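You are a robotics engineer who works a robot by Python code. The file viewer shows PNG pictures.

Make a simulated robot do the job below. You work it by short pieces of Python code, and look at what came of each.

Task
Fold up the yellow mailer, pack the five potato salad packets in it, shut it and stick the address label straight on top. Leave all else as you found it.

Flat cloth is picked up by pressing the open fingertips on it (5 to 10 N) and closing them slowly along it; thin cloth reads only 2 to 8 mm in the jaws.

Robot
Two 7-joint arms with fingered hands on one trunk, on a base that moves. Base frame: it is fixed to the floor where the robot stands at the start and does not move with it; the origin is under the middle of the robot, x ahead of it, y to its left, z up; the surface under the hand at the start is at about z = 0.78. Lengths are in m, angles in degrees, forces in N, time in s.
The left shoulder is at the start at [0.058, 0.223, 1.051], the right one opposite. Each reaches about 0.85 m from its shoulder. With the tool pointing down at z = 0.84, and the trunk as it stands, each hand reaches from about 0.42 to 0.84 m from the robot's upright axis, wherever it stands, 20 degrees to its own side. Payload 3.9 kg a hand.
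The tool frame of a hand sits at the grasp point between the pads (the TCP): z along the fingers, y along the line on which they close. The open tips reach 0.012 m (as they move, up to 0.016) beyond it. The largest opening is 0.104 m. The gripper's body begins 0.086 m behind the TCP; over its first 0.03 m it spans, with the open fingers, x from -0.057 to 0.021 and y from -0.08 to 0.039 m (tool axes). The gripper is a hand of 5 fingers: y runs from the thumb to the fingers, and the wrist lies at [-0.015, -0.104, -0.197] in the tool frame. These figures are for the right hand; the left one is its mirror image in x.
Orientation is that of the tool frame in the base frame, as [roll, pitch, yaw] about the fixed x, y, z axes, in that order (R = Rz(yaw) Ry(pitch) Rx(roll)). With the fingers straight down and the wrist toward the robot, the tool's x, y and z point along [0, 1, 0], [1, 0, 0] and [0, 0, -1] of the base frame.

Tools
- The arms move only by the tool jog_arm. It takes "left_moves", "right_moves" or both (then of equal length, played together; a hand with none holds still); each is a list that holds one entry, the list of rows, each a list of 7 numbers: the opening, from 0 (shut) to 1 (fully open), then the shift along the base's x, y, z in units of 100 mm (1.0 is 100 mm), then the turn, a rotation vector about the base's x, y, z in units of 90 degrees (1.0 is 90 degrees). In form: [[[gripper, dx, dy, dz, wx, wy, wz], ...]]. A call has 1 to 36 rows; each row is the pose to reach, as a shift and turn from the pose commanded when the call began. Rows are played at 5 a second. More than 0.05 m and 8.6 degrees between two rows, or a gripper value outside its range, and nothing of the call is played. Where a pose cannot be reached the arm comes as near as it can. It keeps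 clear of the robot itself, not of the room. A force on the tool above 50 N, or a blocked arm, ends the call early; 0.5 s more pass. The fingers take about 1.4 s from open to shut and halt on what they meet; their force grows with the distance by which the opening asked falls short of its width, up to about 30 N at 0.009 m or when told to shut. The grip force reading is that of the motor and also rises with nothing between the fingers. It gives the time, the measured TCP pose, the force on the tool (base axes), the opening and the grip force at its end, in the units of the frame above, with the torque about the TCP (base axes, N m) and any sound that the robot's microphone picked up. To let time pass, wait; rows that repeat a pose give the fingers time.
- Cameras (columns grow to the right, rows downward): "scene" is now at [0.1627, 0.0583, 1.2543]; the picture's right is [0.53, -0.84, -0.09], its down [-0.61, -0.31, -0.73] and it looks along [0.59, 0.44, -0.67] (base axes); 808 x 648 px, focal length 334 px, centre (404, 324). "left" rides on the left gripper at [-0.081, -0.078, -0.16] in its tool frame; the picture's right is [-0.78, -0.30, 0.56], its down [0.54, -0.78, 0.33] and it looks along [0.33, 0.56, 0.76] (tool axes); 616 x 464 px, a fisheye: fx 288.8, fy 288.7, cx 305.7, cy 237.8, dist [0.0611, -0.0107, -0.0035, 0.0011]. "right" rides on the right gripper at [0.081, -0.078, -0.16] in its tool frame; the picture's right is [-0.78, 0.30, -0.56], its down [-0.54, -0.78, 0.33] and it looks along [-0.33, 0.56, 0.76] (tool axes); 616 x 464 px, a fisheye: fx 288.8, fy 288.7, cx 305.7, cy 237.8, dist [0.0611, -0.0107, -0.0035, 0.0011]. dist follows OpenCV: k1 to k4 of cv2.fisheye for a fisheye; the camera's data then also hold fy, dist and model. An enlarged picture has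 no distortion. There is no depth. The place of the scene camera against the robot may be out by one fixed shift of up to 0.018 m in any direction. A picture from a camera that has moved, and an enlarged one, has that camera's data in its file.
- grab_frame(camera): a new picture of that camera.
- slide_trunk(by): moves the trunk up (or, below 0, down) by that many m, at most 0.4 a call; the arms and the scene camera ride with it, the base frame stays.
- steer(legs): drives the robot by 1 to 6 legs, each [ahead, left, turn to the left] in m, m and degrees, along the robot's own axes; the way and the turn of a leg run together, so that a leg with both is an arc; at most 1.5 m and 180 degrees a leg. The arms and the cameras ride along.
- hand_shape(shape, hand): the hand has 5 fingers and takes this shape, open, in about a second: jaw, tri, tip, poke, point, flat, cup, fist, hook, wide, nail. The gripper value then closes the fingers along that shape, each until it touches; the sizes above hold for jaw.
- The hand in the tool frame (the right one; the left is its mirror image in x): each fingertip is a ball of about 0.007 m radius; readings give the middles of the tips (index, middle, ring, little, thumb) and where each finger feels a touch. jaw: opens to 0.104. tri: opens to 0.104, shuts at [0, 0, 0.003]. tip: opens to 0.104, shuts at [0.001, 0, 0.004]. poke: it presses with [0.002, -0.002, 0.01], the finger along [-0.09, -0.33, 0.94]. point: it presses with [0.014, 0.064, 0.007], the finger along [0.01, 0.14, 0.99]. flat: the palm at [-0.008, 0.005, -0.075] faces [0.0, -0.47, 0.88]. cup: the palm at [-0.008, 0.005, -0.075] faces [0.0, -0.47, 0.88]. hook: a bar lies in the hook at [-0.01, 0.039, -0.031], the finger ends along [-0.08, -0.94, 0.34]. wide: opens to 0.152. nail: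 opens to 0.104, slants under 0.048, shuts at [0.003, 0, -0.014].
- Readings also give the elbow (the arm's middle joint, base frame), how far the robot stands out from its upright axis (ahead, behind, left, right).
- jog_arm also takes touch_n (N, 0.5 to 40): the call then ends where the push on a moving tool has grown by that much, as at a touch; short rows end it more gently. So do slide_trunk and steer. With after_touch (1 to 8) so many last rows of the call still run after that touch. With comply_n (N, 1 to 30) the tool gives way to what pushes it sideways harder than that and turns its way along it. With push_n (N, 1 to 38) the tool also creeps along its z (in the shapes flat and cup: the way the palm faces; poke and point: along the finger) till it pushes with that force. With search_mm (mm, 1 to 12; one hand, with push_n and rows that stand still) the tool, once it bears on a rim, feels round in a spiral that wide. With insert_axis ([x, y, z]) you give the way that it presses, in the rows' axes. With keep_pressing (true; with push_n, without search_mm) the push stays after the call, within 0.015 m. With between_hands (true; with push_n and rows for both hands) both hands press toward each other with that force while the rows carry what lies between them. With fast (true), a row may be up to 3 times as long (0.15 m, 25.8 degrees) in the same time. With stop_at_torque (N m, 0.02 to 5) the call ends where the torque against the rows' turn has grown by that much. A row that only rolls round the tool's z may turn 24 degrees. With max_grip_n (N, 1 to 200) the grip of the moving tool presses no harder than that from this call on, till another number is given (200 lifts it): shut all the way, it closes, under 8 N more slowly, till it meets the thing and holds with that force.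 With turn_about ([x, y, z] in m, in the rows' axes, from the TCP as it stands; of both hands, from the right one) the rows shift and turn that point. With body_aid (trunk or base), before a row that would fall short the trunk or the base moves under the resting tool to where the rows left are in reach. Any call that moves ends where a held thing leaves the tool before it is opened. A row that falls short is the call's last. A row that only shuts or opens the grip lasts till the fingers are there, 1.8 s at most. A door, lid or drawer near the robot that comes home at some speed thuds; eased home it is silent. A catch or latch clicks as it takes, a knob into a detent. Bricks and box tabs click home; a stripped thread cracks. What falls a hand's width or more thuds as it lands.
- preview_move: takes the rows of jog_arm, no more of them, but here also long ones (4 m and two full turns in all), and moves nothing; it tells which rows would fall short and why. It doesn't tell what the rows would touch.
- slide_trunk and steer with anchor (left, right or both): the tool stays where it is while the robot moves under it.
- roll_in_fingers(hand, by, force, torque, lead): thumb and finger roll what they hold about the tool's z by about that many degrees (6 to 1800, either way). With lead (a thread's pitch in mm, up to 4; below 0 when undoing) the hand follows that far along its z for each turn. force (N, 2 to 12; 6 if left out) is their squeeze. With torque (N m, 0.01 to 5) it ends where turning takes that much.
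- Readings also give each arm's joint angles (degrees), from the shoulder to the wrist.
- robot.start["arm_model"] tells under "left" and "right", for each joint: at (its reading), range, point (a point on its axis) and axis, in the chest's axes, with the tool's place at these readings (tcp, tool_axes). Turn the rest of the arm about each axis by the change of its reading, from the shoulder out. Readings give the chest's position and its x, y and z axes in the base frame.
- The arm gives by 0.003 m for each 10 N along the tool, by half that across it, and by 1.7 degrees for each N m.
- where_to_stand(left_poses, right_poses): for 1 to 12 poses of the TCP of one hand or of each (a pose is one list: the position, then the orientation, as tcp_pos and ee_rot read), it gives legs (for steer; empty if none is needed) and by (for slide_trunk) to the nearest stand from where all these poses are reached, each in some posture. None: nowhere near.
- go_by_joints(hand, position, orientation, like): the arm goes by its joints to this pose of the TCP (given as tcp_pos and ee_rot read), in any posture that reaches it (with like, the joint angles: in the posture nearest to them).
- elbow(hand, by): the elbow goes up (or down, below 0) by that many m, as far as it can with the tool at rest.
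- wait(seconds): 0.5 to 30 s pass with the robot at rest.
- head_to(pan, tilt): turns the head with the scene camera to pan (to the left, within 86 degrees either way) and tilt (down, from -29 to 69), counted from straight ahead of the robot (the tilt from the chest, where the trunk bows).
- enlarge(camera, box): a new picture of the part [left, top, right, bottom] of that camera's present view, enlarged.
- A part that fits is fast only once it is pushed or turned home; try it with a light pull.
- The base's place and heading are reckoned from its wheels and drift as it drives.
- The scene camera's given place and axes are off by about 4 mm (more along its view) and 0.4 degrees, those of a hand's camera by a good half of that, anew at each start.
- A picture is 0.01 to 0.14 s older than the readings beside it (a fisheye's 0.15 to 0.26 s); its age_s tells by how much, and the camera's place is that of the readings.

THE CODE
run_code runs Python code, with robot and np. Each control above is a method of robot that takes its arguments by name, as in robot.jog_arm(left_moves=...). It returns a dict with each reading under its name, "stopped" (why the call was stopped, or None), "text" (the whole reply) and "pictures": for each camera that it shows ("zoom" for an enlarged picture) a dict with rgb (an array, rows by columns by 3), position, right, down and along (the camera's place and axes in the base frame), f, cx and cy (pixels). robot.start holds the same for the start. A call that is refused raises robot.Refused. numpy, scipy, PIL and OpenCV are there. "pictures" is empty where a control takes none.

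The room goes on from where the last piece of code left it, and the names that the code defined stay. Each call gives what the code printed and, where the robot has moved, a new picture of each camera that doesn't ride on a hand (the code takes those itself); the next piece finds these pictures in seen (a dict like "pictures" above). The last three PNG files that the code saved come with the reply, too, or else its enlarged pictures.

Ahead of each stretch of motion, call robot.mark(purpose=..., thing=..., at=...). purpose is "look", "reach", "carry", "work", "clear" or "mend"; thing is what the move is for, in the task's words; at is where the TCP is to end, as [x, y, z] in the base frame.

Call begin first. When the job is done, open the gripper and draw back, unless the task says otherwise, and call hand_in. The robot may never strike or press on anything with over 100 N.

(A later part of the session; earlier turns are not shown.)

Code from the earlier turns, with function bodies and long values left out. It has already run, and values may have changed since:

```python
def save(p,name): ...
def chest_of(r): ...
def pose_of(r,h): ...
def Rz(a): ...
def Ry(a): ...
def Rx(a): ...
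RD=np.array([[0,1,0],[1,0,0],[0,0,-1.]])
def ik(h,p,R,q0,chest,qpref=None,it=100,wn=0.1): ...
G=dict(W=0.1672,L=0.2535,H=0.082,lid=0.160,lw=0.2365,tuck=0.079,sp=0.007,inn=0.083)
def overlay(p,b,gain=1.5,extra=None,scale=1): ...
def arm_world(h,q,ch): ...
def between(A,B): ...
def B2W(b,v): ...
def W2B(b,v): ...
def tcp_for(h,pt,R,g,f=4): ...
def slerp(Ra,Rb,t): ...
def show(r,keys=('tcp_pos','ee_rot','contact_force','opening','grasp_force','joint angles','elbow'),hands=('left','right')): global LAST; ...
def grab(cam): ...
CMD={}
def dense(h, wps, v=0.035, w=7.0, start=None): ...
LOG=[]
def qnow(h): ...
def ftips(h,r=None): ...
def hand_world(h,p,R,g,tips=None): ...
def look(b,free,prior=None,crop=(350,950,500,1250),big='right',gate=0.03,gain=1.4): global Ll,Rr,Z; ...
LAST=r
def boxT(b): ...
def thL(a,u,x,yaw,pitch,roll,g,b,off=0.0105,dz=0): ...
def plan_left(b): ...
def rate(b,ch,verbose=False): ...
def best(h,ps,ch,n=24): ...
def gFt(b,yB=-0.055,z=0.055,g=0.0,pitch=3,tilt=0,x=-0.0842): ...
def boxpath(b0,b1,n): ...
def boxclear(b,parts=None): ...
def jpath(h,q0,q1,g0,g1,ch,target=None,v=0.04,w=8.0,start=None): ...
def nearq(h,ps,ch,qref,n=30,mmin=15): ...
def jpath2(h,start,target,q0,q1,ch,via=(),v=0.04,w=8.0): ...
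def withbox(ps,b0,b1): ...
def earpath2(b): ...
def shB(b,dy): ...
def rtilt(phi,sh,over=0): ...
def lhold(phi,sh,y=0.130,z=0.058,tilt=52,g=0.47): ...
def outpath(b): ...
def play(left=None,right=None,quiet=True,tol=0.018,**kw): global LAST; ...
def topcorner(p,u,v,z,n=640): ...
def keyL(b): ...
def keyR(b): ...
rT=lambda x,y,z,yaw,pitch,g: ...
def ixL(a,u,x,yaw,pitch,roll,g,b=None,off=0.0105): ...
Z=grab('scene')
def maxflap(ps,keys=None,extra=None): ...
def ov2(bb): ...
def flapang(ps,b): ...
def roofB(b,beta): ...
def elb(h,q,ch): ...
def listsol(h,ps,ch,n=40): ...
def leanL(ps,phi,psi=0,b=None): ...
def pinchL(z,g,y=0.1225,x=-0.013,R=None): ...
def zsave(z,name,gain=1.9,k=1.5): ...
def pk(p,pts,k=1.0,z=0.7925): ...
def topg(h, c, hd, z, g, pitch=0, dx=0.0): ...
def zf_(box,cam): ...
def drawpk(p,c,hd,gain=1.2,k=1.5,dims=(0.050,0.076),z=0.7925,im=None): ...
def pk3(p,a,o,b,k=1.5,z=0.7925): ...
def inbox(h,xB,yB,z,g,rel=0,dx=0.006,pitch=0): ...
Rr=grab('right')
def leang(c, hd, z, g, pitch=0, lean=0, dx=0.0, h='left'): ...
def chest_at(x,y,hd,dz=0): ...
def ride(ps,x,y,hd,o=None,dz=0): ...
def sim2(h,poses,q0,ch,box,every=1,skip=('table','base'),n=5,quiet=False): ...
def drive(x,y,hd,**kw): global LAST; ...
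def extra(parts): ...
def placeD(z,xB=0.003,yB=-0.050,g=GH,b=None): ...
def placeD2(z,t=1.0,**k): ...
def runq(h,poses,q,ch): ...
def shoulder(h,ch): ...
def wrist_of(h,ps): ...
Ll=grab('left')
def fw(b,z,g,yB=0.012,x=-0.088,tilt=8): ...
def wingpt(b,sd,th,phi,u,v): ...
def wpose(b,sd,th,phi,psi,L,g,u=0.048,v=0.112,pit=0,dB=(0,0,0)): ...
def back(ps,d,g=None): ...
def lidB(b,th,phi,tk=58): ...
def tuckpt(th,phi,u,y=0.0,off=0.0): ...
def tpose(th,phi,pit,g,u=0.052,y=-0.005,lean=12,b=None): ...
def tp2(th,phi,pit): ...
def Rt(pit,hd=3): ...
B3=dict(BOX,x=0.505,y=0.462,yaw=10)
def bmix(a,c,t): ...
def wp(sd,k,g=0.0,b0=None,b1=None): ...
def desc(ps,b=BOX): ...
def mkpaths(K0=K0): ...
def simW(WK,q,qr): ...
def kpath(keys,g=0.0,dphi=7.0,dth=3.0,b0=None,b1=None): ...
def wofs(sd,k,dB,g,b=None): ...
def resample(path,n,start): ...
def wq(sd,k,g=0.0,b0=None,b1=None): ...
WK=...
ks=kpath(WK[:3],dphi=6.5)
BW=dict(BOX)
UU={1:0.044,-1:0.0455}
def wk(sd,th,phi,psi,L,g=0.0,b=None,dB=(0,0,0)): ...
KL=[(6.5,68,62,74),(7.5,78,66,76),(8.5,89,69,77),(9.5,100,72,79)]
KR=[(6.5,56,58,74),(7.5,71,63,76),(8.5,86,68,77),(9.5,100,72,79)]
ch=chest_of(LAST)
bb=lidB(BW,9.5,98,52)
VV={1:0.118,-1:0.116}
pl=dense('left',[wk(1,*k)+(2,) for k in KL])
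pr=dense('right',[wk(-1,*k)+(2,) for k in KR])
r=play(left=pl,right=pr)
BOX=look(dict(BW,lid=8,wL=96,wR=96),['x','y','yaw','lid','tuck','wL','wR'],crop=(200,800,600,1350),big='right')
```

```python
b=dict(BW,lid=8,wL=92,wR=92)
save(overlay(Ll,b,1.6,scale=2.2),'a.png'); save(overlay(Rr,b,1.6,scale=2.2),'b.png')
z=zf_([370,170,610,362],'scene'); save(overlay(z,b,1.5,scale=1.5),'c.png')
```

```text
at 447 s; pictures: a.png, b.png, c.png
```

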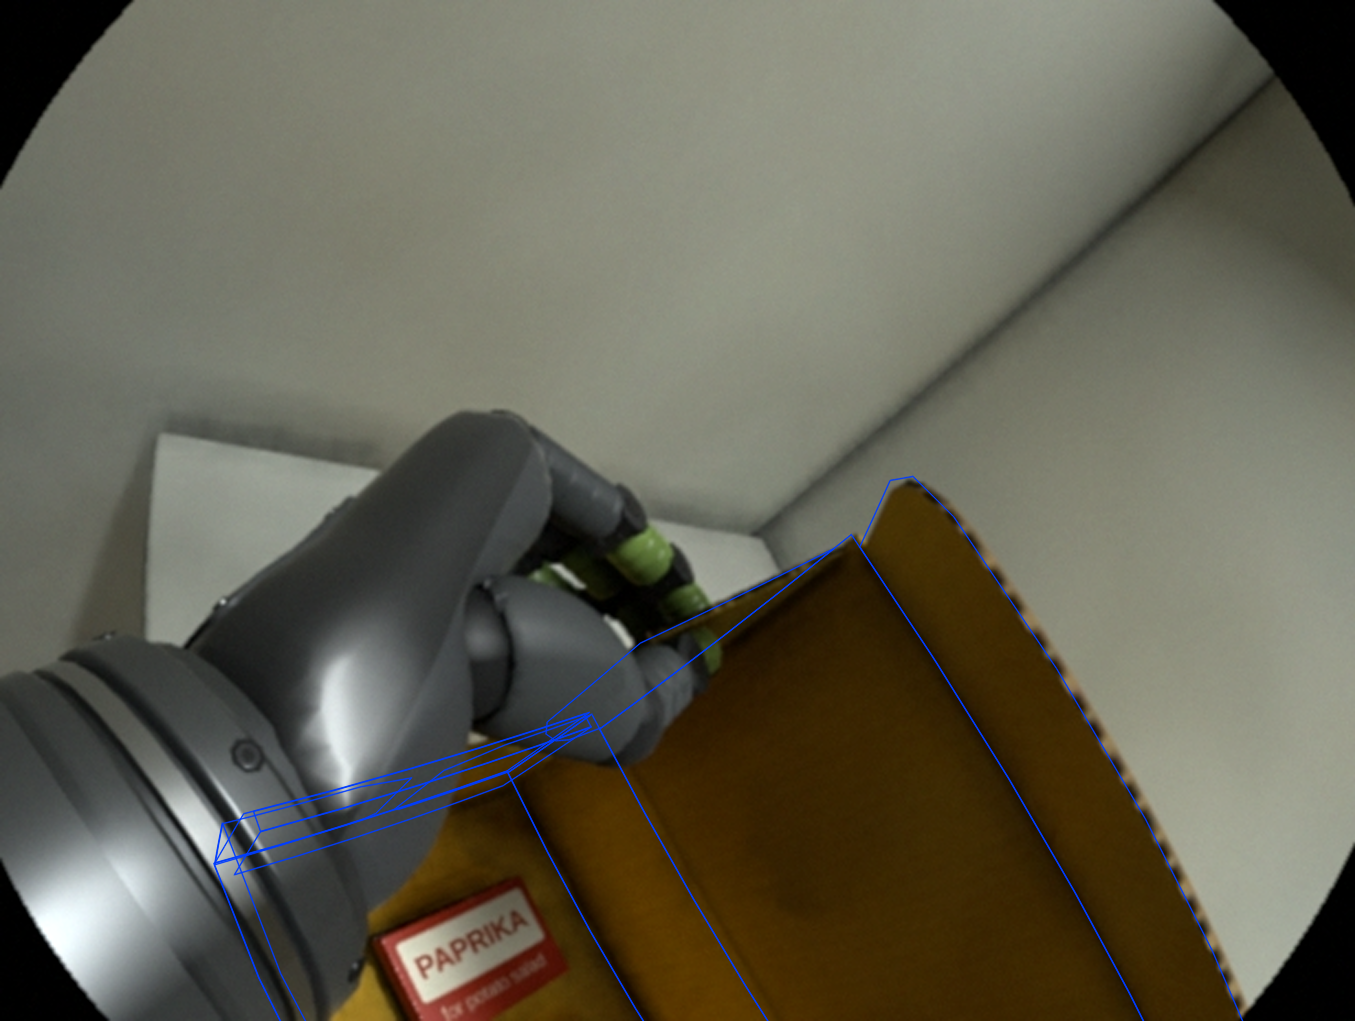

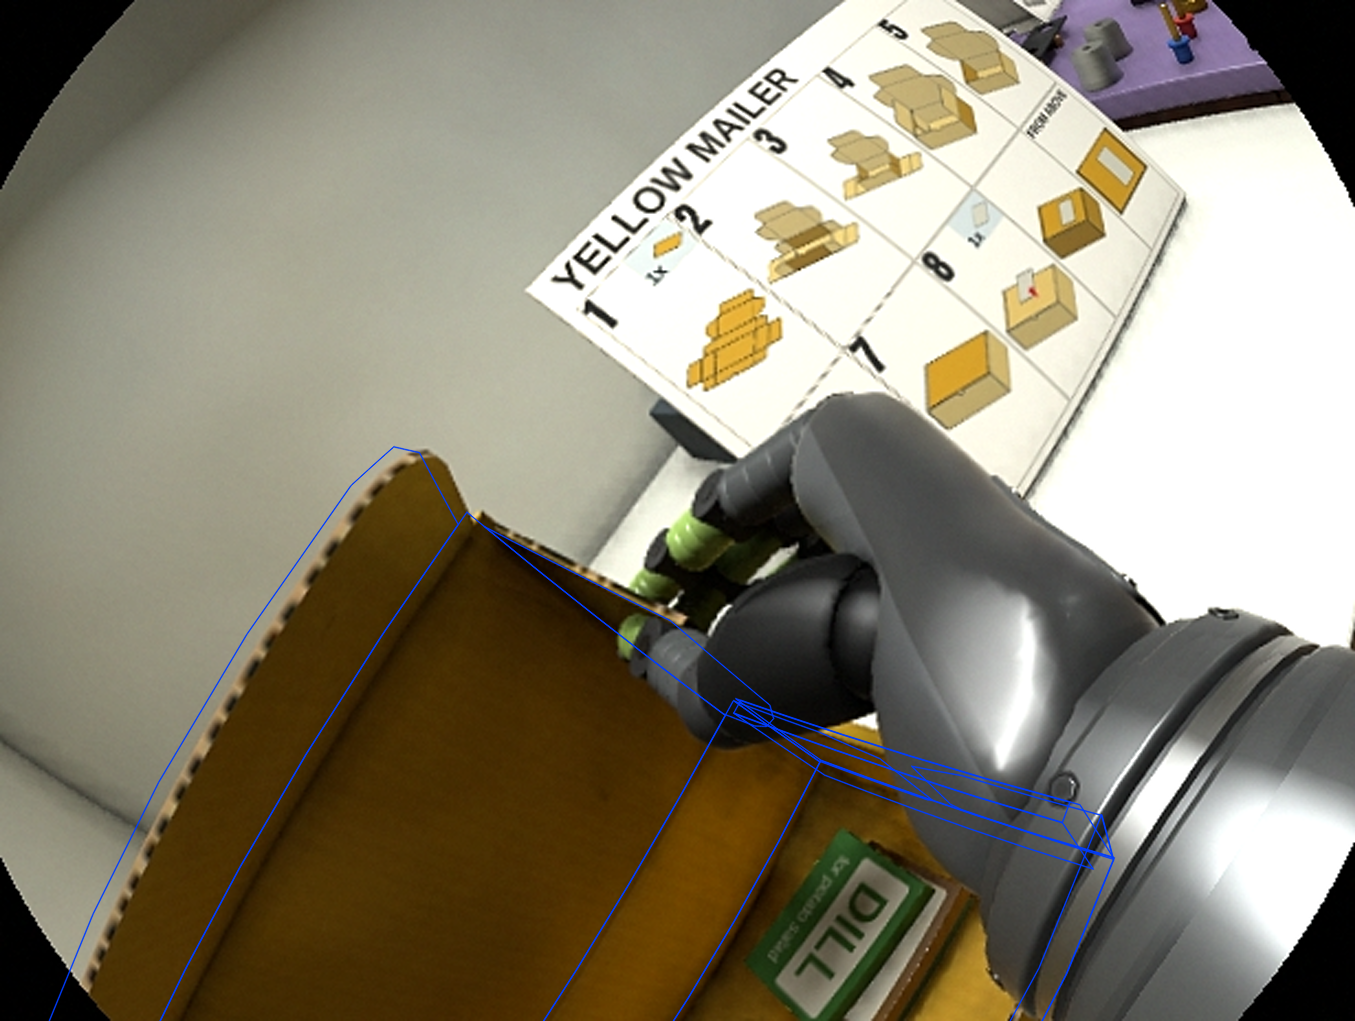

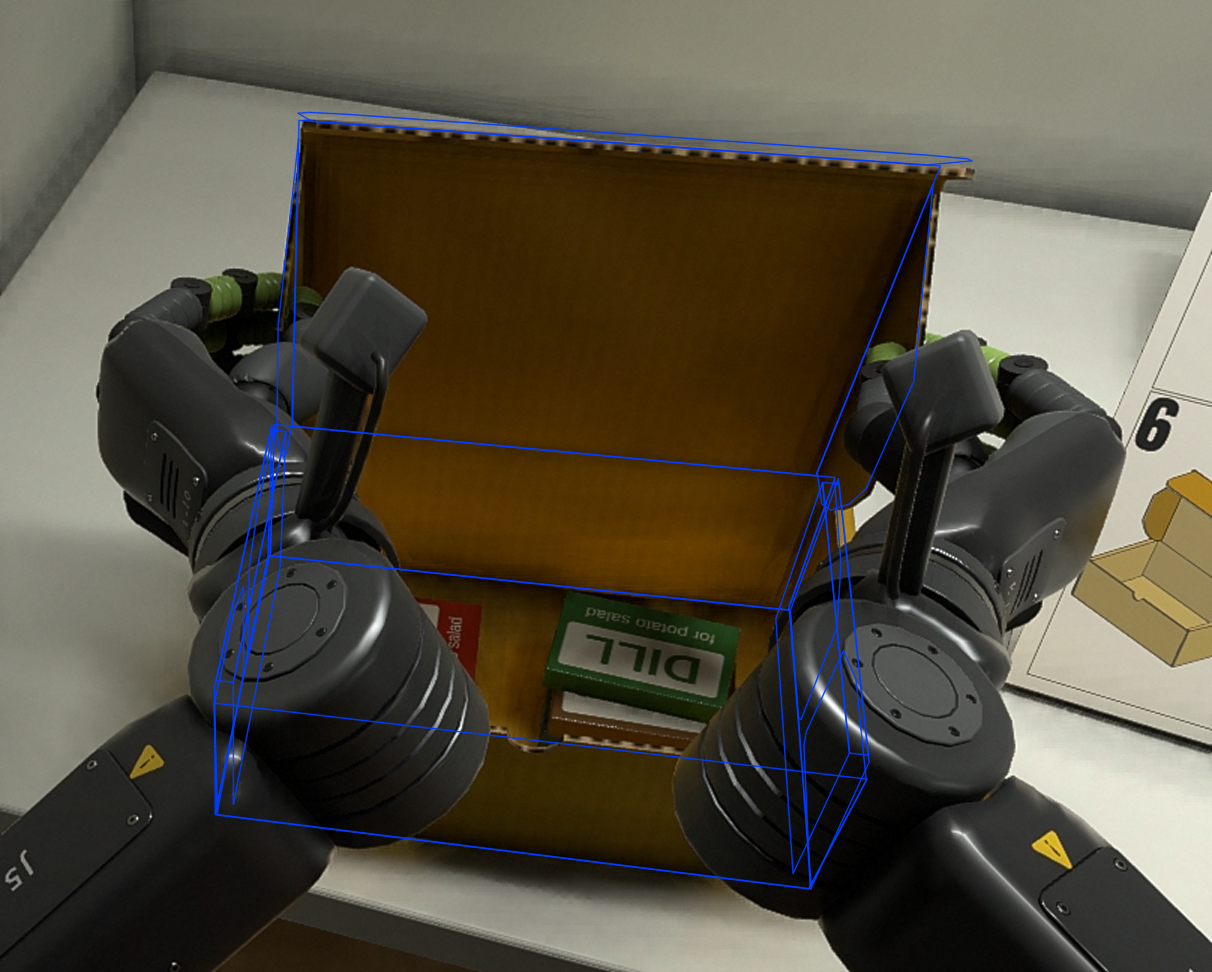

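```python
KL=[(11,102,73,80),(14,103,73,81),(17,103,73,82),(19,103,73,82.5)]
pl=[wk(1,*k) for k in KL]; pr=[wk(-1,k[0],k[1]+1,k[2],k[3]) for k in KL]
print(between(hand_world('left',*pl[-1]),hand_world('right',*pr[-1])))
robot.mark(purpose='work',thing='yellow mailer (lower lid, wings inside)',at=[float(x) for x in wk(1,40,92,73,88)[0]])
r=play(left=pl,right=pr,max_grip_n=18); show(r)
def look3(b,box=[370,170,610,362]):
    global Z,Ll,Rr,ZZ
    Z=grab('scene'); Ll=grab('left'); Rr=grab('right'); ZZ=zf_(box,'scene')
    a=overlay(Ll,b,1.7,scale=2.2)[380:1021,330:1230]; c=overlay(Rr,b,1.5,scale=2.2)[380:1021,130:1030]
    save(np.hstack([a,c]),'a.png'); save(overlay(ZZ,b,1.5,scale=1.5),'b.png')
    for h in ('left','right'): print(h,np.round([W2B(b,t) for t in ftips(h)],3).tolist())
look3(dict(BW,lid=17,wL=97,wR=97))
```

```text
(np.float64(0.024793939534174463), 'wrist', 'wrist')
  [right is [-1. -4. -1.] mm off its aim]
t 448.2 stopped: None
  left tcp_pos [0.4818, 0.5821, 0.9623] ee_rot [-177.9, 82.5, 177.3] contact [-0.3, 6.8, 2.7] opening 0.0064 grasp_f 18.2 joint a [25.4, 11.0, -31.6, 100.3, -52.9, -73.3, 149.2] elbow [0.0411, 0.6574, 0.8731]
  right tcp_pos [0.5219, 0.3658, 0.9585] ee_rot [-178.5, -82.3, 25.9] contact [-0.2, -7.0, 3.4] opening 0.0066 grasp_f 18.1 joint a [45.7, 9.5, -59.7, 85.0, -38.0, -69.0, 162.2] elbow [0.1248, 0.1225, 0.9312]
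  > left_touch: [[-0.0049, 0.0046, 0.0041], [0.0109, 0.0037, 0.0055], -, -, [-0.0009, -0.0011, -0.0011]]
  > right_touch: [[0.0073, 0.0054, 0.0053], [-0.0098, 0.0044, 0.0047], [-0.0271, 0.0018, 0.0028], -, [0.0018, -0.0009, -0.0008]]
  > left joints allow a turn about the tool's z of: [360.0, -90.0]
  > right joints allow a turn about the tool's z of: [100.0, -360.0]
left [[0.01, 0.117, 0.184], [0.009, 0.118, 0.167], [0.003, 0.12, 0.153], [-0.011, 0.12, 0.139], [0.004, 0.104, 0.18]]
right [[0.009, -0.117, 0.182], [0.006, -0.118, 0.164], [0.0, -0.118, 0.147], [-0.012, -0.125, 0.135], [0.002, -0.105, 0.178]]
at 448 s; pictures: scene, a.png, b.png
```

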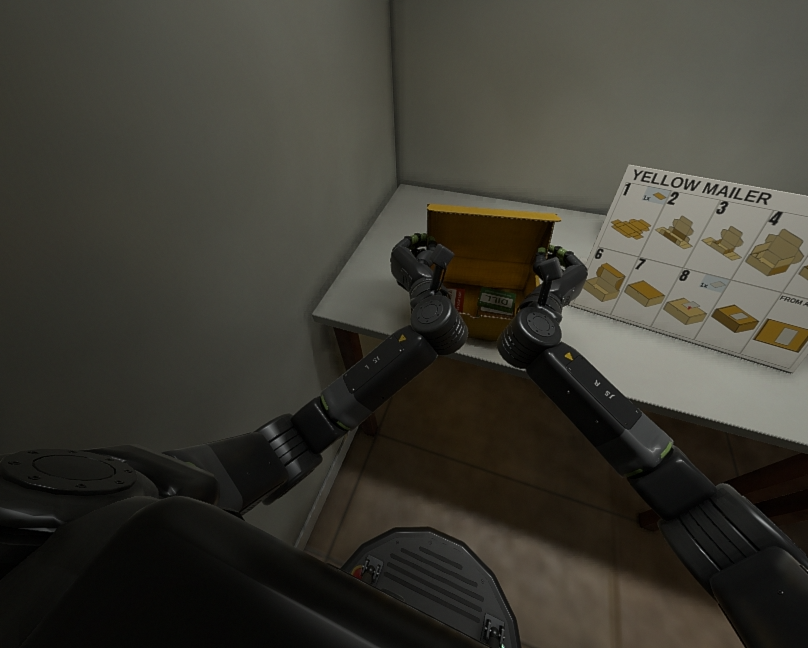

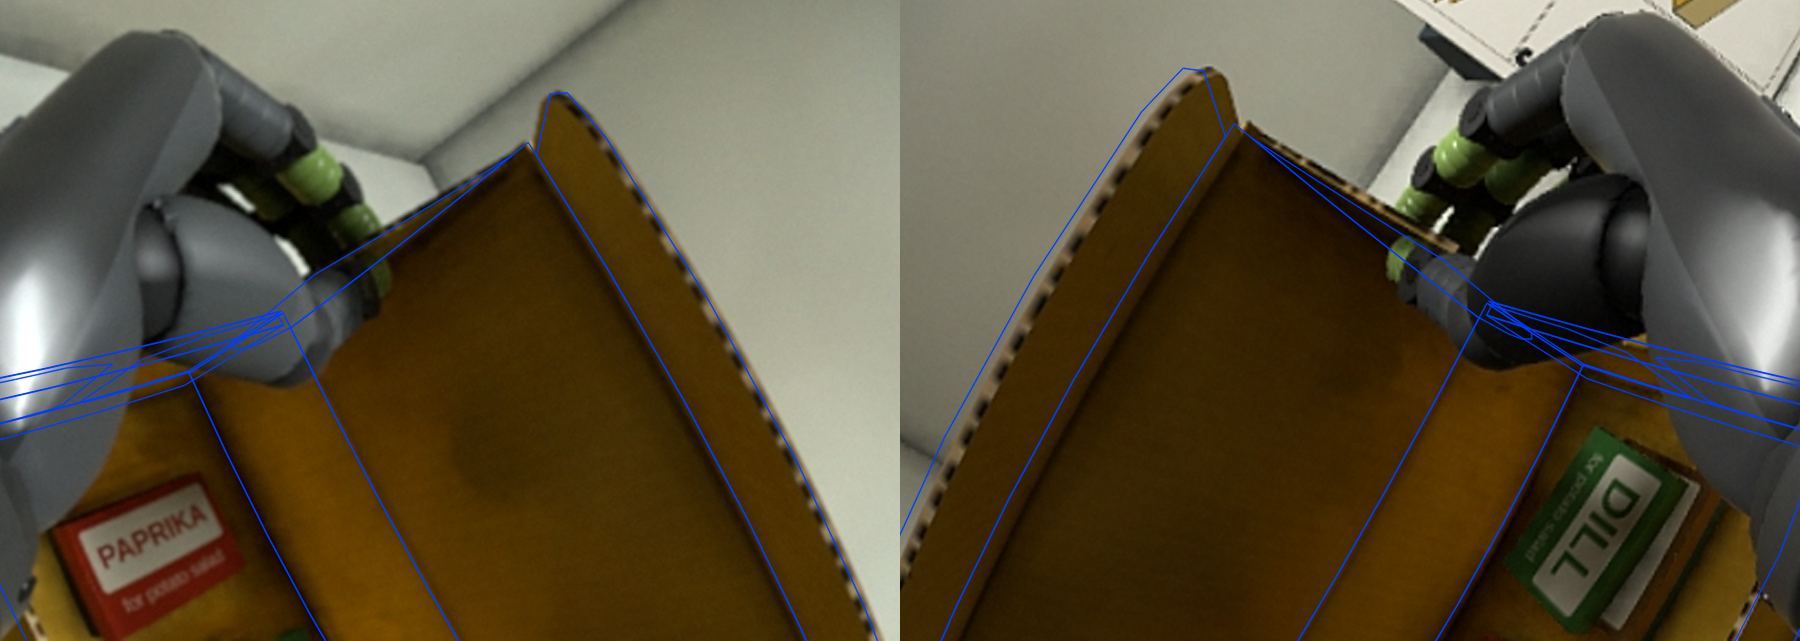

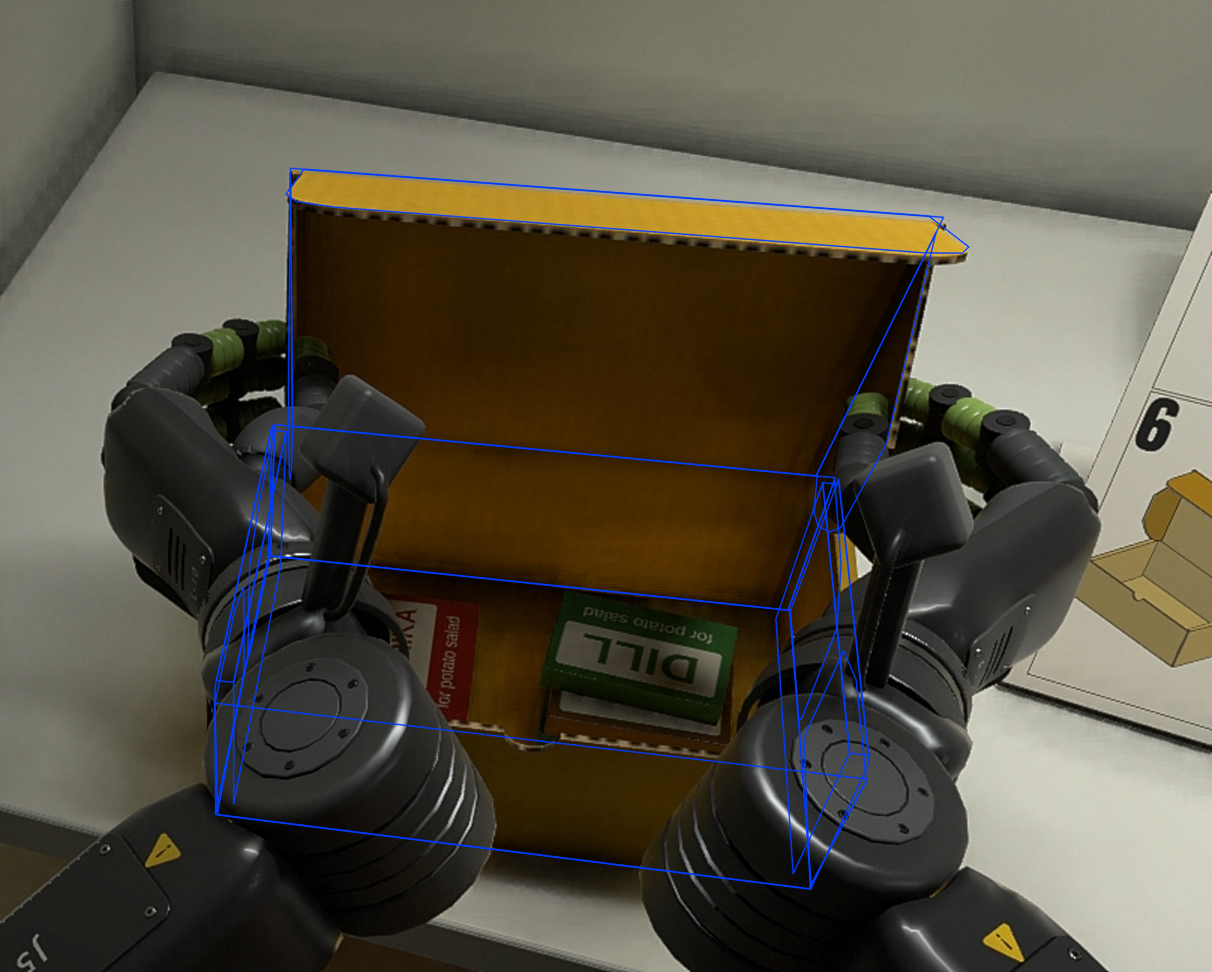

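```python
KL=[(22,103,73,83),(25,103,73,84),(28,103,73,84.5),(31,102,73,85),(34,101,73,86),(37,100,72.5,87),(40,99,72,88)]
pl=[wk(1,*k) for k in KL]; pr=[wk(-1,k[0],k[1]+1,k[2],k[3]) for k in KL]
ch=chest_of(LAST); bb=lidB(BW,39,93,52)
sim2('left',pl[-1:],qnow('left'),ch,bb,skip=('table','base','wL')); sim2('right',pr[-1:],qnow('right'),ch,bb,skip=('table','base','wR'))
r=play(left=pl,right=pr,touch_n=7); show(r)
look3(dict(BW,lid=38,wL=94,wR=94))
```

```text
0 [0.452 0.576 0.926] e0 [ 18  13 -34 100 -62 -69 162] m10 el [0.   0.67 0.86] lit/sL:12 lit/oL:12 lit/iL:12 lit/FL:14 lit/F:14
   worst lit/sL:12@0 lit/oL:12@0 lit/iL:12@0 lit/FL:14@0 lit/F:14@0 idx/lid:32@0
0 [0.495 0.361 0.924] e0 [ 38  11 -59  86 -50 -64 171] m1 el [0.09 0.11 0.9 ] lit/sR:9 lit/oR:10 lit/iR:10 lit/FR:11 lit/F:12
   worst lit/sR:9@0 lit/oR:10@0 lit/iR:10@0 lit/FR:11@0 lit/F:12@0 idx/lid:33@0
t 450.6 stopped: None
  left tcp_pos [0.4509, 0.577, 0.9288] ee_rot [177.6, 88.2, 171.5] contact [-2.1, 3.6, 3.0] opening 0.0068 grasp_f 18.3 joint a [18.6, 13.7, -34.9, 100.6, -61.8, -70.2, 162.1] elbow [0.0046, 0.6729, 0.8572]
  right tcp_pos [0.4927, 0.3587, 0.924] ee_rot [177.3, -88.4, 30.9] contact [0.4, -5.7, 2.4] opening 0.0059 grasp_f 18.2 joint a [38.2, 11.4, -60.4, 85.8, -50.3, -65.6, 173.0] elbow [0.0935, 0.1086, 0.9033]
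  > left_touch: [[-0.0044, 0.0048, 0.0046], [0.0104, 0.0041, 0.0058], [0.0273, 0.0023, 0.0024], -, [-0.0006, -0.001, -0.0013]]
  > right_touch: [[0.0089, 0.0044, 0.0054], [-0.0094, 0.0039, 0.0059], [-0.0269, 0.0015, 0.0023], -, [0.0018, -0.002, -0.0009]]
  > left joints allow a turn about the tool's z of: [360.0, -100.0]
  > right joints allow a turn about the tool's z of: [110.0, -350.0]
left [[-0.021, 0.118, 0.151], [-0.02, 0.12, 0.135], [-0.026, 0.118, 0.119], [-0.038, 0.121, 0.104], [-0.028, 0.105, 0.146]]
right [[-0.023, -0.118, 0.15], [-0.022, -0.119, 0.13], [-0.027, -0.118, 0.114], [-0.038, -0.125, 0.099], [-0.029, -0.105, 0.144]]
at 451 s; pictures: scene, a.png, b.png
```

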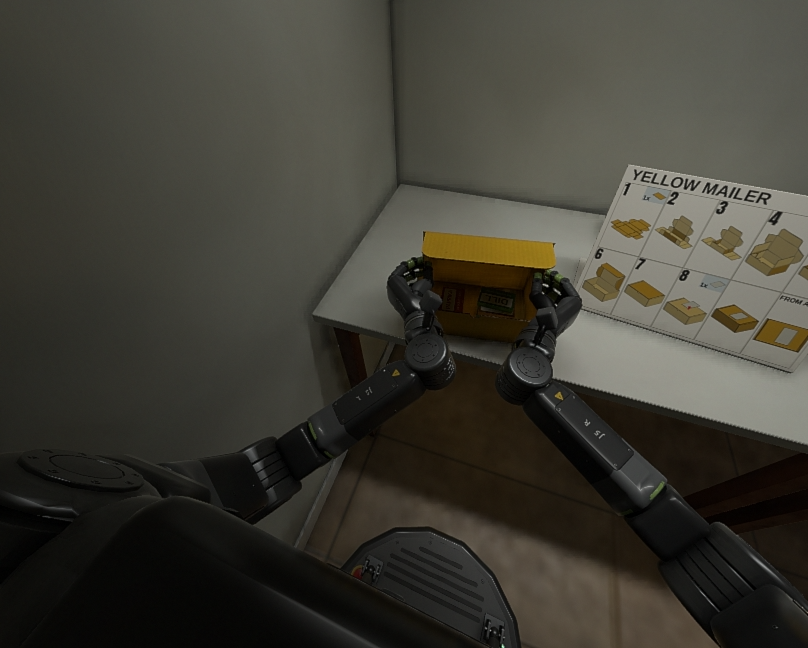

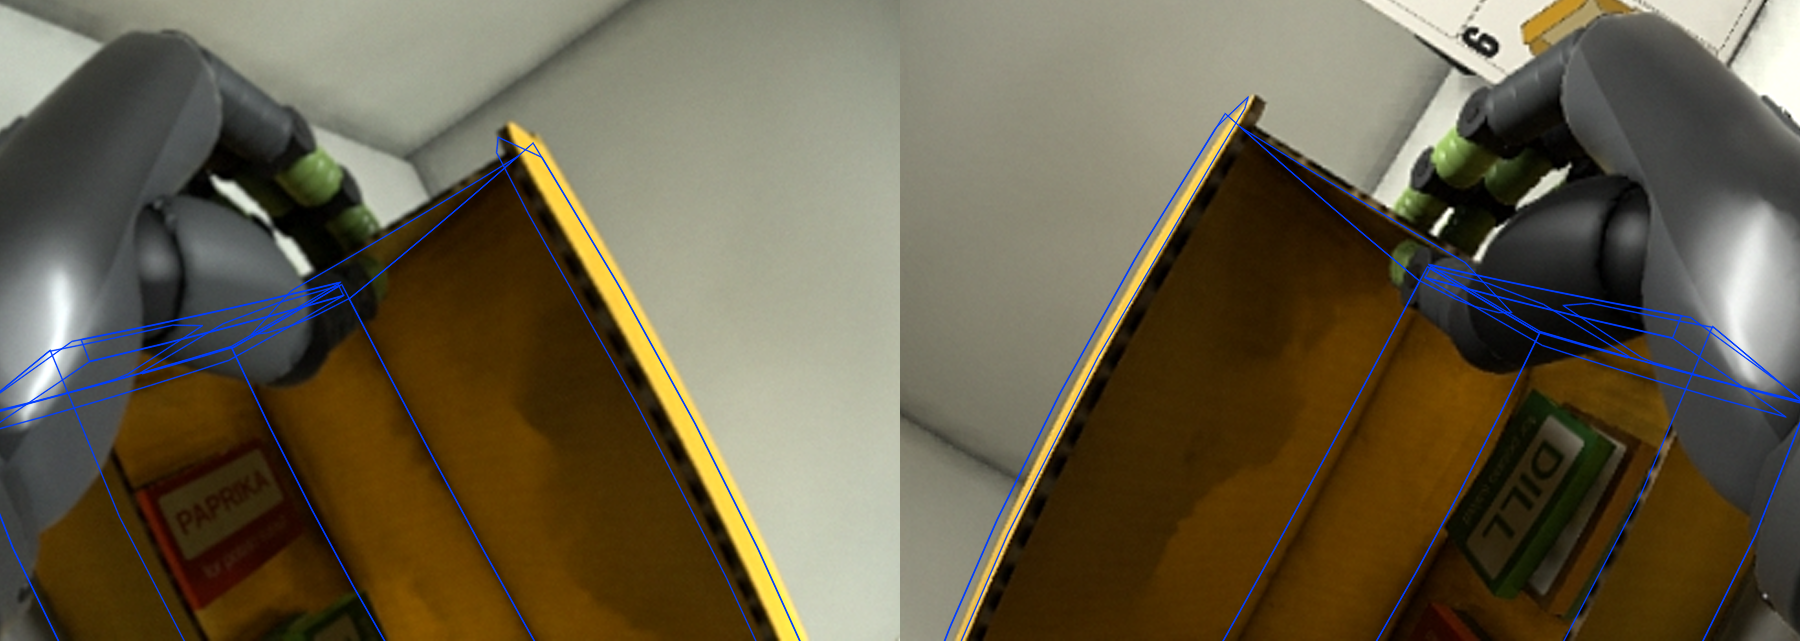

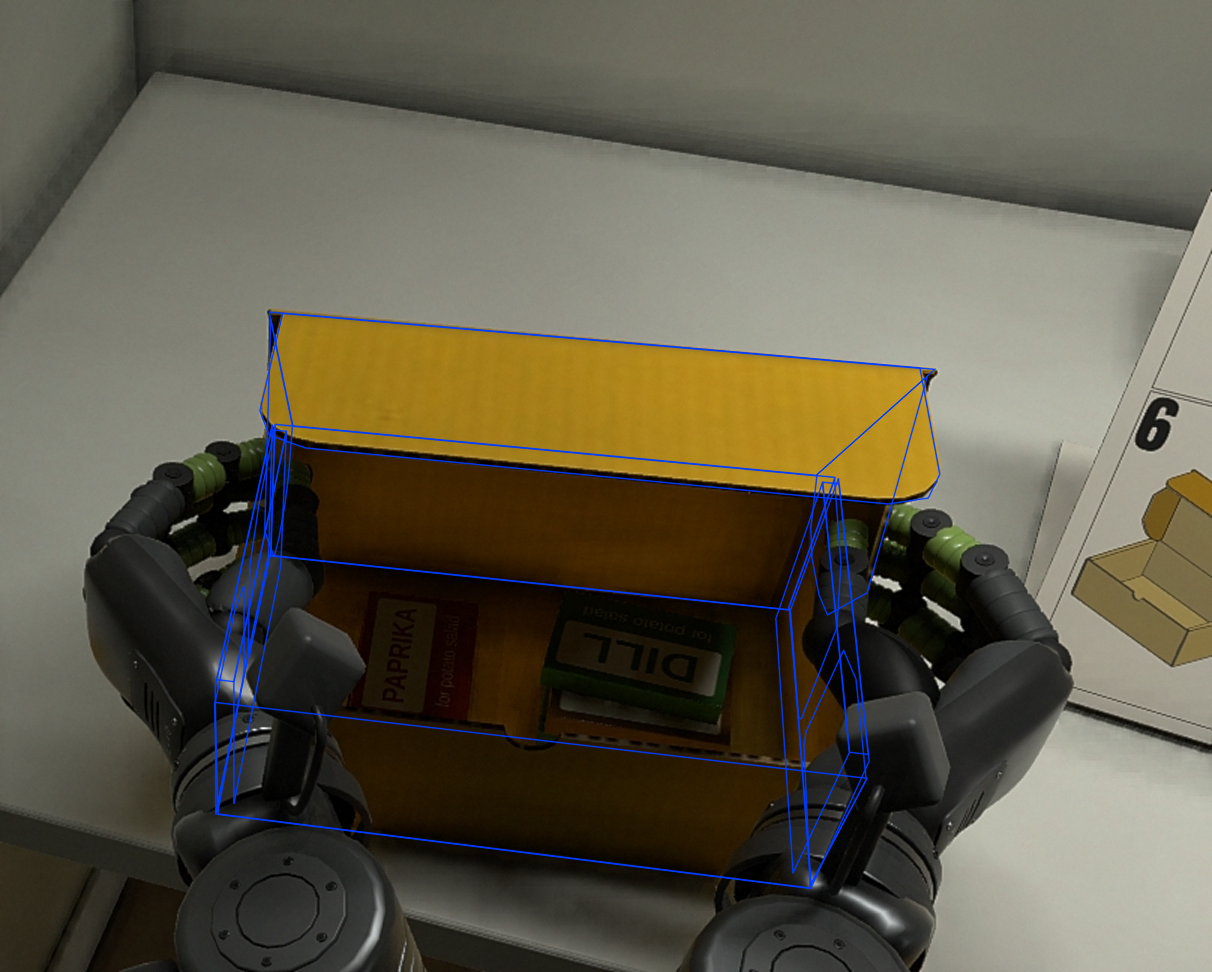

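```python
for t in LOG[-3:]:
    print([l for l in t.split('\n') if 'force' in l or 'moment' in l or 'hear' in l])
def lidM(r,b):
    M=0; hp=B2W(b,np.array([G['W']/2,0,G['H']])); ax=Rz(b['yaw'])@[0,1,0]
    for h in ('left','right'):
        p,R=pose_of(r,h); F=np.array(r[h+'_contact_force']); Tq=np.array(r[h+'_moment']); m=np.cross(p-hp,F)@ax; print(h,round(m,3),round(Tq@ax,3)); M+=m+Tq@ax
    return M
print(lidM(LAST,BW))
```

```text
['left_contact_force: [-2.5, 6.2, 1.7]', 'left_moment: [0.05, 0.04, 0.26]', 'left_grasp_force: 29.9', 'right_contact_force: [2.3, -8.4, 1.9]', 'right_moment: [-0.02, 0.0, -0.34]', 'right_grasp_force: 29.6']
['left_contact_force: [-0.3, 6.8, 2.7]', 'left_moment: [0.02, -0.02, 0.23]', 'left_grasp_force: 18.2', 'right_contact_force: [-0.2, -7.0, 3.4]', 'right_moment: [-0.02, -0.02, -0.25]', 'right_grasp_force: 18.1']
['left_contact_force: [-2.1, 3.6, 3.0]', 'left_moment: [-0.02, -0.12, 0.16]', 'left_grasp_force: 18.3', 'right_contact_force: [0.4, -5.7, 2.4]', 'right_moment: [0.14, -0.05, -0.2]', 'right_grasp_force: 18.2']
left 0.242 -0.114
right 0.225 -0.076
0.2765150195603895
at 451 s; pictures: none, as the robot has not moved
```

```python
import math
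def pt2(th,tk,u=None,r=None,off=0.0085,X=0):
    a=math.radians(th); c=math.radians(th+tk); Fx=X+0.0833-0.163*math.sin(a); Fz=0.081+0.163*math.cos(a)
    if u is not None: return (Fx-u*math.sin(c)+off*math.cos(c),Fz+u*math.cos(c)+off*math.sin(c))
    return (Fx+r*math.sin(a)+off*math.cos(a),Fz-r*math.cos(a)+off*math.sin(a))
def q2d(keys,mu=0.5,mt=0.28,Ml=0.25,Mt=0.22,Mw=0.08,n=2500,th0=39,tk0=51,thm=39,tkm=103,verbose=True,brace=False):
    # keys: list of (thumb xy, finger xy)
    X=0.;th=th0;tk=tk0; K=1200.; anc=[None,None]; xa=0.; wa=th; out=[]; ent=None; R_=math.pi/180
    for a,c in zip(keys[:-1],keys[1:]):
        for i in range(n):
            f=min(1,i/(0.85*n)); QX=Qth=Qtk=0.; Fz_=0.; info=[]
            A=th*R_; C=(th+tk)*R_; Hx=X+0.0833; Hz=0.081; Fx=Hx-0.163*math.sin(A); Fz=Hz+0.163*math.cos(A)
            for j in (0,1):
                px=a[j][0]+(c[j][0]-a[j][0])*f; pz=a[j][1]+(c[j][1]-a[j][1])*f
                if j==0: dx,dz=-math.sin(C),math.cos(C); nx,nz=math.cos(C),math.sin(C); ox,oz=Fx,Fz; Lm=0.077
                else: dx,dz=-math.sin(A),math.cos(A); nx,nz=math.cos(A),math.sin(A); ox,oz=Hx,Hz; Lm=0.163
                s=(px-ox)*dx+(pz-oz)*dz; pen=0.0085-((px-ox)*nx+(pz-oz)*nz); N=0
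                if 0<pen<0.02 and 0<s<Lm:
                    N=K*pen
                    if anc[j] is None: anc[j]=s
                    Ft=K*(s-anc[j])
                    if abs(Ft)>mu*N: Ft=math.copysign(mu*N,Ft); anc[j]=s-Ft/K
                    fx=-N*nx+Ft*dx; fz=-N*nz+Ft*dz; cx=ox+s*dx; cz=oz+s*dz
                    QX+=fx; Fz_-=fz; Qth+=(cx-Hx)*fz-(cz-Hz)*fx
                    if j==0: Qtk+=(cx-Fx)*fz-(cz-Fz)*fx
                else: anc[j]=None
                info+=[s,N]
            thm=max(thm,th); tkm=max(tkm,tk)
            Qth-=Ml*(th-0.47*thm)/(0.53*thm); Qtk-=Mt*(tk-0.49*tkm)/(0.51*tkm)
            m=0.2*(th-wa)
            if abs(m)>Mw: m=math.copysign(Mw,m); wa=th-m/0.2
            Qth-=m; fr=3000*(X-xa); lim=mt*(2.2+Fz_)+(20 if brace else 0)
            if abs(fr)>lim: fr=math.copysign(lim,fr); xa=X-fr/3000
            QX-=fr; X+=QX*1.2e-4; th+=Qth*0.6; tk+=Qtk*2.5
            tx=Fx-0.077*math.sin(C)-X; tz=Fz+0.077*math.cos(C)
            if ent is None and tz<0.081: ent=(round(tx,4),round(th,1),round(tk,1))
        out.append('X%+.0f th%.0f tk%.0f u%.0f Nt%.1f r%.0f Nf%.1f'%(X*1000,th,tk,info[0]*1000,info[1],163-info[2]*1000,info[3]))
    if verbose: print('mu',mu,'entry',ent); print('   '+'\n   '.join(out))
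    return ent,out
def mk2(plan,pt=0.002,pf=0.002): return [(pt2(th,tk,u=u,off=0.0085-a*pt),pt2(th,tk,r=r,off=0.0085-c*pf)) for th,tk,u,r,a,c in plan]
plan=[(39,51,0.05,0.065,0,0),(40,70,0.05,0.07,0.5,1),(42,90,0.05,0.075,1,1),(46,108,0.048,0.075,1.5,1),(56,112,0.045,0.075,1.5,1),(66,112,0.042,0.075,1.5,1),(72,108,0.04,0.075,1.5,1)]
ks=mk2(plan); print([round(math.dist(*k),3) for k in ks],[round(math.degrees(math.atan2(k[1][1]-k[0][1],k[1][0]-k[0][0]))) for k in ks])
for mu in (0.3,0.5,0.9): q2d(ks,mu)
```

```text
[0.111, 0.107, 0.099, 0.085, 0.081, 0.08, 0.082] [-29, -22, -13, -5, 4, 12, 16]
mu 0.3 entry (-0.0713, 62.1, 110.0)
   X-0 th40 tk70 u50 Nt1.6 r70 Nf2.4
   X+0 th42 tk89 u50 Nt3.2 r75 Nf2.4
   X+1 th45 tk107 u50 Nt4.4 r75 Nf3.9
   X+1 th55 tk110 u49 Nt4.5 r74 Nf5.5
   X+1 th64 tk110 u48 Nt4.5 r74 Nf6.4
   X+1 th70 tk105 u45 Nt4.4 r74 Nf5.9
mu 0.5 entry (-0.0714, 62.1, 109.9)
   X-0 th40 tk70 u50 Nt1.6 r70 Nf2.5
   X+0 th42 tk89 u50 Nt3.2 r75 Nf2.7
   X+1 th45 tk107 u50 Nt4.4 r74 Nf4.2
   X+1 th54 tk110 u50 Nt4.4 r74 Nf5.8
   X+1 th64 tk110 u49 Nt4.4 r74 Nf7.3
   X+1 th70 tk106 u47 Nt4.3 r74 Nf7.3
mu 0.9 entry (-0.0731, 62.2, 108.6)
   X+0 th40 tk69 u50 Nt1.6 r70 Nf2.5
   X+1 th42 tk89 u50 Nt3.2 r75 Nf2.6
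   X+1 th46 tk106 u50 Nt4.4 r74 Nf4.4
   X+2 th55 tk109 u49 Nt4.4 r74 Nf6.0
   X+2 th64 tk108 u49 Nt4.4 r73 Nf7.5
   X+2 th69 tk105 u48 Nt4.2 r73 Nf8.3
at 451 s; pictures: none, as the robot has not moved
```

```python
for dx,dz in ((0.005,0),(-0.005,0),(0,0.005),(0,-0.005)):
    e,o=q2d([((a[0]+dx,a[1]+dz),(c[0]+dx,c[1]+dz)) for a,c in ks],0.5,verbose=False,n=1500); print(dx,dz,e,o[2],'|',o[-1])
def cgrip(h,T2,F2,y=0.0,lean=0,b=None,yaw=0):
    b=b or BW; sd=1 if h=='left' else -1
    d=np.array(F2)-np.array(T2); g=float(np.clip((np.linalg.norm(d)-0.015)/0.104,0,1)); pit=np.degrees(np.arctan2(d[1],d[0]))
    R=Rz(b['yaw']+yaw)@Ry(-pit)@Rx(-sd*lean)@RD
    return (tcp_for(h,B2W(b,np.array([T2[0],y,T2[1]])),R,g,4),R,g)
ch=chest_of(LAST)
for h in ('left','right'):
    for i in (0,3,6):
        ps=cgrip(h,*ks[i],y=0.0,lean=5); print(h,i,np.round(ps[0],3),round(ps[2],2)); listsol(h,ps,ch,n=25)
```

```text
0.005 0 (-0.0688, 62.0, 111.9) X+4 th46 tk108 u48 Nt4.6 r76 Nf1.9 | X+4 th70 tk108 u46 Nt4.4 r76 Nf6.0
-0.005 0 (-0.0774, 62.5, 105.5) X-0 th47 tk102 u49 Nt4.4 r72 Nf5.0 | X-0 th71 tk101 u45 Nt4.4 r70 Nf6.7
0 0.005 (-0.0759, 62.4, 106.6) X+0 th43 tk105 u53 Nt4.1 r71 Nf4.8 | X+4 th68 tk102 u48 Nt4.0 r70 Nf6.4
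0 -0.005 (-0.0693, 62.0, 111.5) X+1 th48 tk109 u48 Nt4.6 r78 Nf4.1 | X+0 th72 tk106 u45 Nt4.5 r76 Nf7.9
left 0 [0.48  0.47  0.974] 0.93
    [  72   -9   -4   50    2 -110   25] m5 elbow [0.21 0.55 1.07]
    [  75  -22   28   50  -34 -106   10] m1 elbow [0.19 0.49 1.08]
    [  80    8  -49   50   51 -101   44] m14 elbow [0.22 0.63 1.11]
    [  82   10  -54   50 -124   99 -135] m16 elbow [0.22 0.64 1.11]
    [ 102   13 -105   50  -78   78 -131] m36 elbow [0.22 0.66 1.21]
    [ 116    3 -146   50  144  -62   39] m1 elbow [0.21 0.61 1.28]
left 3 [0.482 0.47  0.935] 0.67
    [ 50 -22   7  81 -26 -94  10] m1 elbow [0.13 0.48 0.97]
    [  50  -22    7   81  154   94 -170] m1 elbow [0.13 0.48 0.97]
    [ 60  12 -39  81  22 -95  48] m20 elbow [0.18 0.66 1.  ]
    [  71   21  -60   81 -141   87 -119] m23 elbow [0.19 0.7  1.06]
    [ 108   21 -120   81 -104   55  -98] m27 elbow [0.2  0.7  1.24]
left 6 [0.461 0.466 0.888] 0.65
    [ 27 -22  -3  98 -28 -70  12] m1 elbow [0.04 0.48 0.9 ]
    [  27  -22   -3   98  152   70 -168] m1 elbow [0.04 0.48 0.9 ]
    [ 36   6 -31  98 -10 -81  43] m29 elbow [0.09 0.63 0.9 ]
    [  68   28  -79   98 -163   78  -96] m1 elbow [0.17 0.74 1.04]
    [  91   27 -109   98   29  -70  106] m38 elbow [0.2  0.73 1.15]
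    [ 103   21 -126   98 -146   63  -62] m18 elbow [0.21 0.7  1.21]
right 0 [0.48  0.469 0.974] 0.93
right 3 [0.482 0.47  0.935] 0.67
    [ 60 -22 -17  58  -2 -85  19] m1 elbow [0.16 0.29 1.02]
    [ 75  -4 -60  58  39 -77  43] m19 elbow [0.21 0.2  1.07]
    [  77   -3  -65   58 -136   75 -135] m20 elbow [0.21 0.19 1.08]
    [ 103   -3 -115   58  -92   50 -122] m20 elbow [0.22 0.19 1.21]
right 6 [0.461 0.466 0.888] 0.65
    [ 34 -22 -20  82 -16 -66  14] m1 elbow [0.07 0.29 0.92]
    [ 52   2 -55  82   7 -69  49] m25 elbow [0.15 0.16 0.96]
    [  76    9  -88   82 -156   62 -103] m8 elbow [0.21 0.12 1.07]
    [  89    8 -107   82   32  -55   92] m31 elbow [0.22 0.13 1.14]
    [  96    5 -116   82 -145   50  -80] m19 elbow [0.22 0.15 1.17]
at 451 s; pictures: none, as the robot has not moved
```

```python
sl=wk(1,43.5,92,72,88); sr=wk(-1,43,92,72,88)
TH=41.5
def cpose(th,tk,u,pit,g,pre=0.0,y=0.0,lean=6,b=None,h='left'):
    b=b or BW; sd=1 if h=='left' else -1; T2=pt2(th,tk,u=u,off=0.0085-pre)
    R=Rz(b['yaw'])@Ry(-pit)@Rx(-sd*lean)@RD
    return (tcp_for(h,B2W(b,np.array([T2[0],y,T2[1]])),R,g,4),R,g)
def atB(pB,R,g,b=None): return (B2W(b or BW,np.array(pB,float)),R,g)
c0=cpose(TH,51,0.05,-14,0.92,pre=-0.006)
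print(np.round(W2B(BW,c0[0]),3))
def mkpl():
    o=(sl[0],sl[1],0.35); a=back(o,0.07); a=(a[0]+[0,0,0.004],a[1],0.35)
    return dense('left',[a,atB((-0.128,0.128,0.20),slerp(sl[1],c0[1],0.2),0.4),atB((-0.105,0.085,0.258),slerp(sl[1],c0[1],0.52),0.65),atB((-0.04,0.02,0.255),slerp(sl[1],c0[1],0.88),0.92),c0],v=0.03,w=7.8,start=o)
pl=mkpl(); bb=lidB(BW,TH,88,51); ch=chest_of(LAST)
q=sim2('left',pl,qnow('left'),ch,bb,every=2)
PR={**hand_world('right',*sr),**arm_world('right',qnow('right'),ch)}
qq=qnow('left'); m=[]
for ps in pl:
    qq,e=ik('left',ps[0],ps[1],qq,ch); d=between({**hand_world('left',*ps),**arm_world('left',qq,ch)},PR); m.append((round(d[0]*1000),d[1],d[2]))
print(m[::2])
```

```text
[-0.021  0.     0.204]
0 [0.424 0.584 0.921] e0 [ 14  16 -35 105 -62 -70 163] m9 el [-0.02  0.69  0.86] thumb/wL:15 mid/wL:18 idx/wL:18 ring/wL:21 lit/oL:22
2 [0.378 0.589 0.926] e0 [  8  19 -35 114 -64 -73 162] m10 el [-0.06  0.7   0.85] lit/F:40 lit/FL:41 thumb/wL:41 lit/oL:41 ring/oL:41
4 [0.358 0.579 0.964] e0 [  9  25 -34 129 -47 -76 139] m15 el [-0.05  0.73  0.87] fore/wall:17 upper/wall:17 thumb/tuck:32 idx/tuck:39 mid/tuck:50
6 [0.355 0.567 0.995] e0 [ 16  29 -32 136 -27 -83 119] m8 el [-0.02  0.75  0.88] fore/wall:1 upper/wall:1 idx/tuck:29 mid/tuck:31 thumb/tuck:34
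8 [0.367 0.552 1.018] e0 [ 28  30 -30 136  -7 -92 105] m8 el [0.04 0.76 0.91] fore/wall:1 upper/wall:1 mid/tuck:23 ring/tuck:27 idx/tuck:32
10 [0.379 0.536 1.041] e0 [  41   28  -28  131   11 -101   93] m13 el [0.1  0.75 0.95] fore/wall:11 upper/wall:11 ring/tuck:34 mid/tuck:40 lit/tuck:46
12 [0.405 0.519 1.04 ] e0 [  51   26  -30  120   21 -103   83] m12 el [0.13 0.74 0.98] fore/wall:28 upper/wall:28 ring/tuck:32 mid/tuck:38 lit/tuck:40
14 [0.43  0.502 1.039] e0 [  60   22  -33  106   29 -105   73] m10 el [0.17 0.72 1.01] ring/lid:31 ring/tuck:31 mid/lid:34 mid/tuck:34 lit/tuck:42
16 [0.456 0.485 1.038] e0 [  68   17  -37   90   35 -105   61] m10 el [0.19 0.69 1.05] ring/lid:40 ring/tuck:40 mid/lid:41 mid/tuck:41 idx/lid:47
18 [0.478 0.469 0.987] e0 [  72   12  -42   72   37 -101   49] m14 el [0.21 0.66 1.06] thumb/tuck:3 mid/lid:19 idx/lid:21 ring/lid:22 lit/lid:34
   worst fore/wall:-1@7 thumb/tuck:3@18 thumb/wL:15@0 mid/lid:19@18 lit/oL:22@0 lit/sL:22@0
[(56, 'wrist', 'fore'), (82, 'wrist', 'fore'), (128, 'wrist', 'fore'), (148, 'thumb', 'fore'), (147, 'thumb', 'cam'), (139, 'thumb', 'cam'), (131, 'thumb', 'cam'), (127, 'thumb', 'cam'), (129, 'thumb', 'cam'), (99, 'thumb', 'thumb')]
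at 451 s; pictures: none, as the robot has not moved
```

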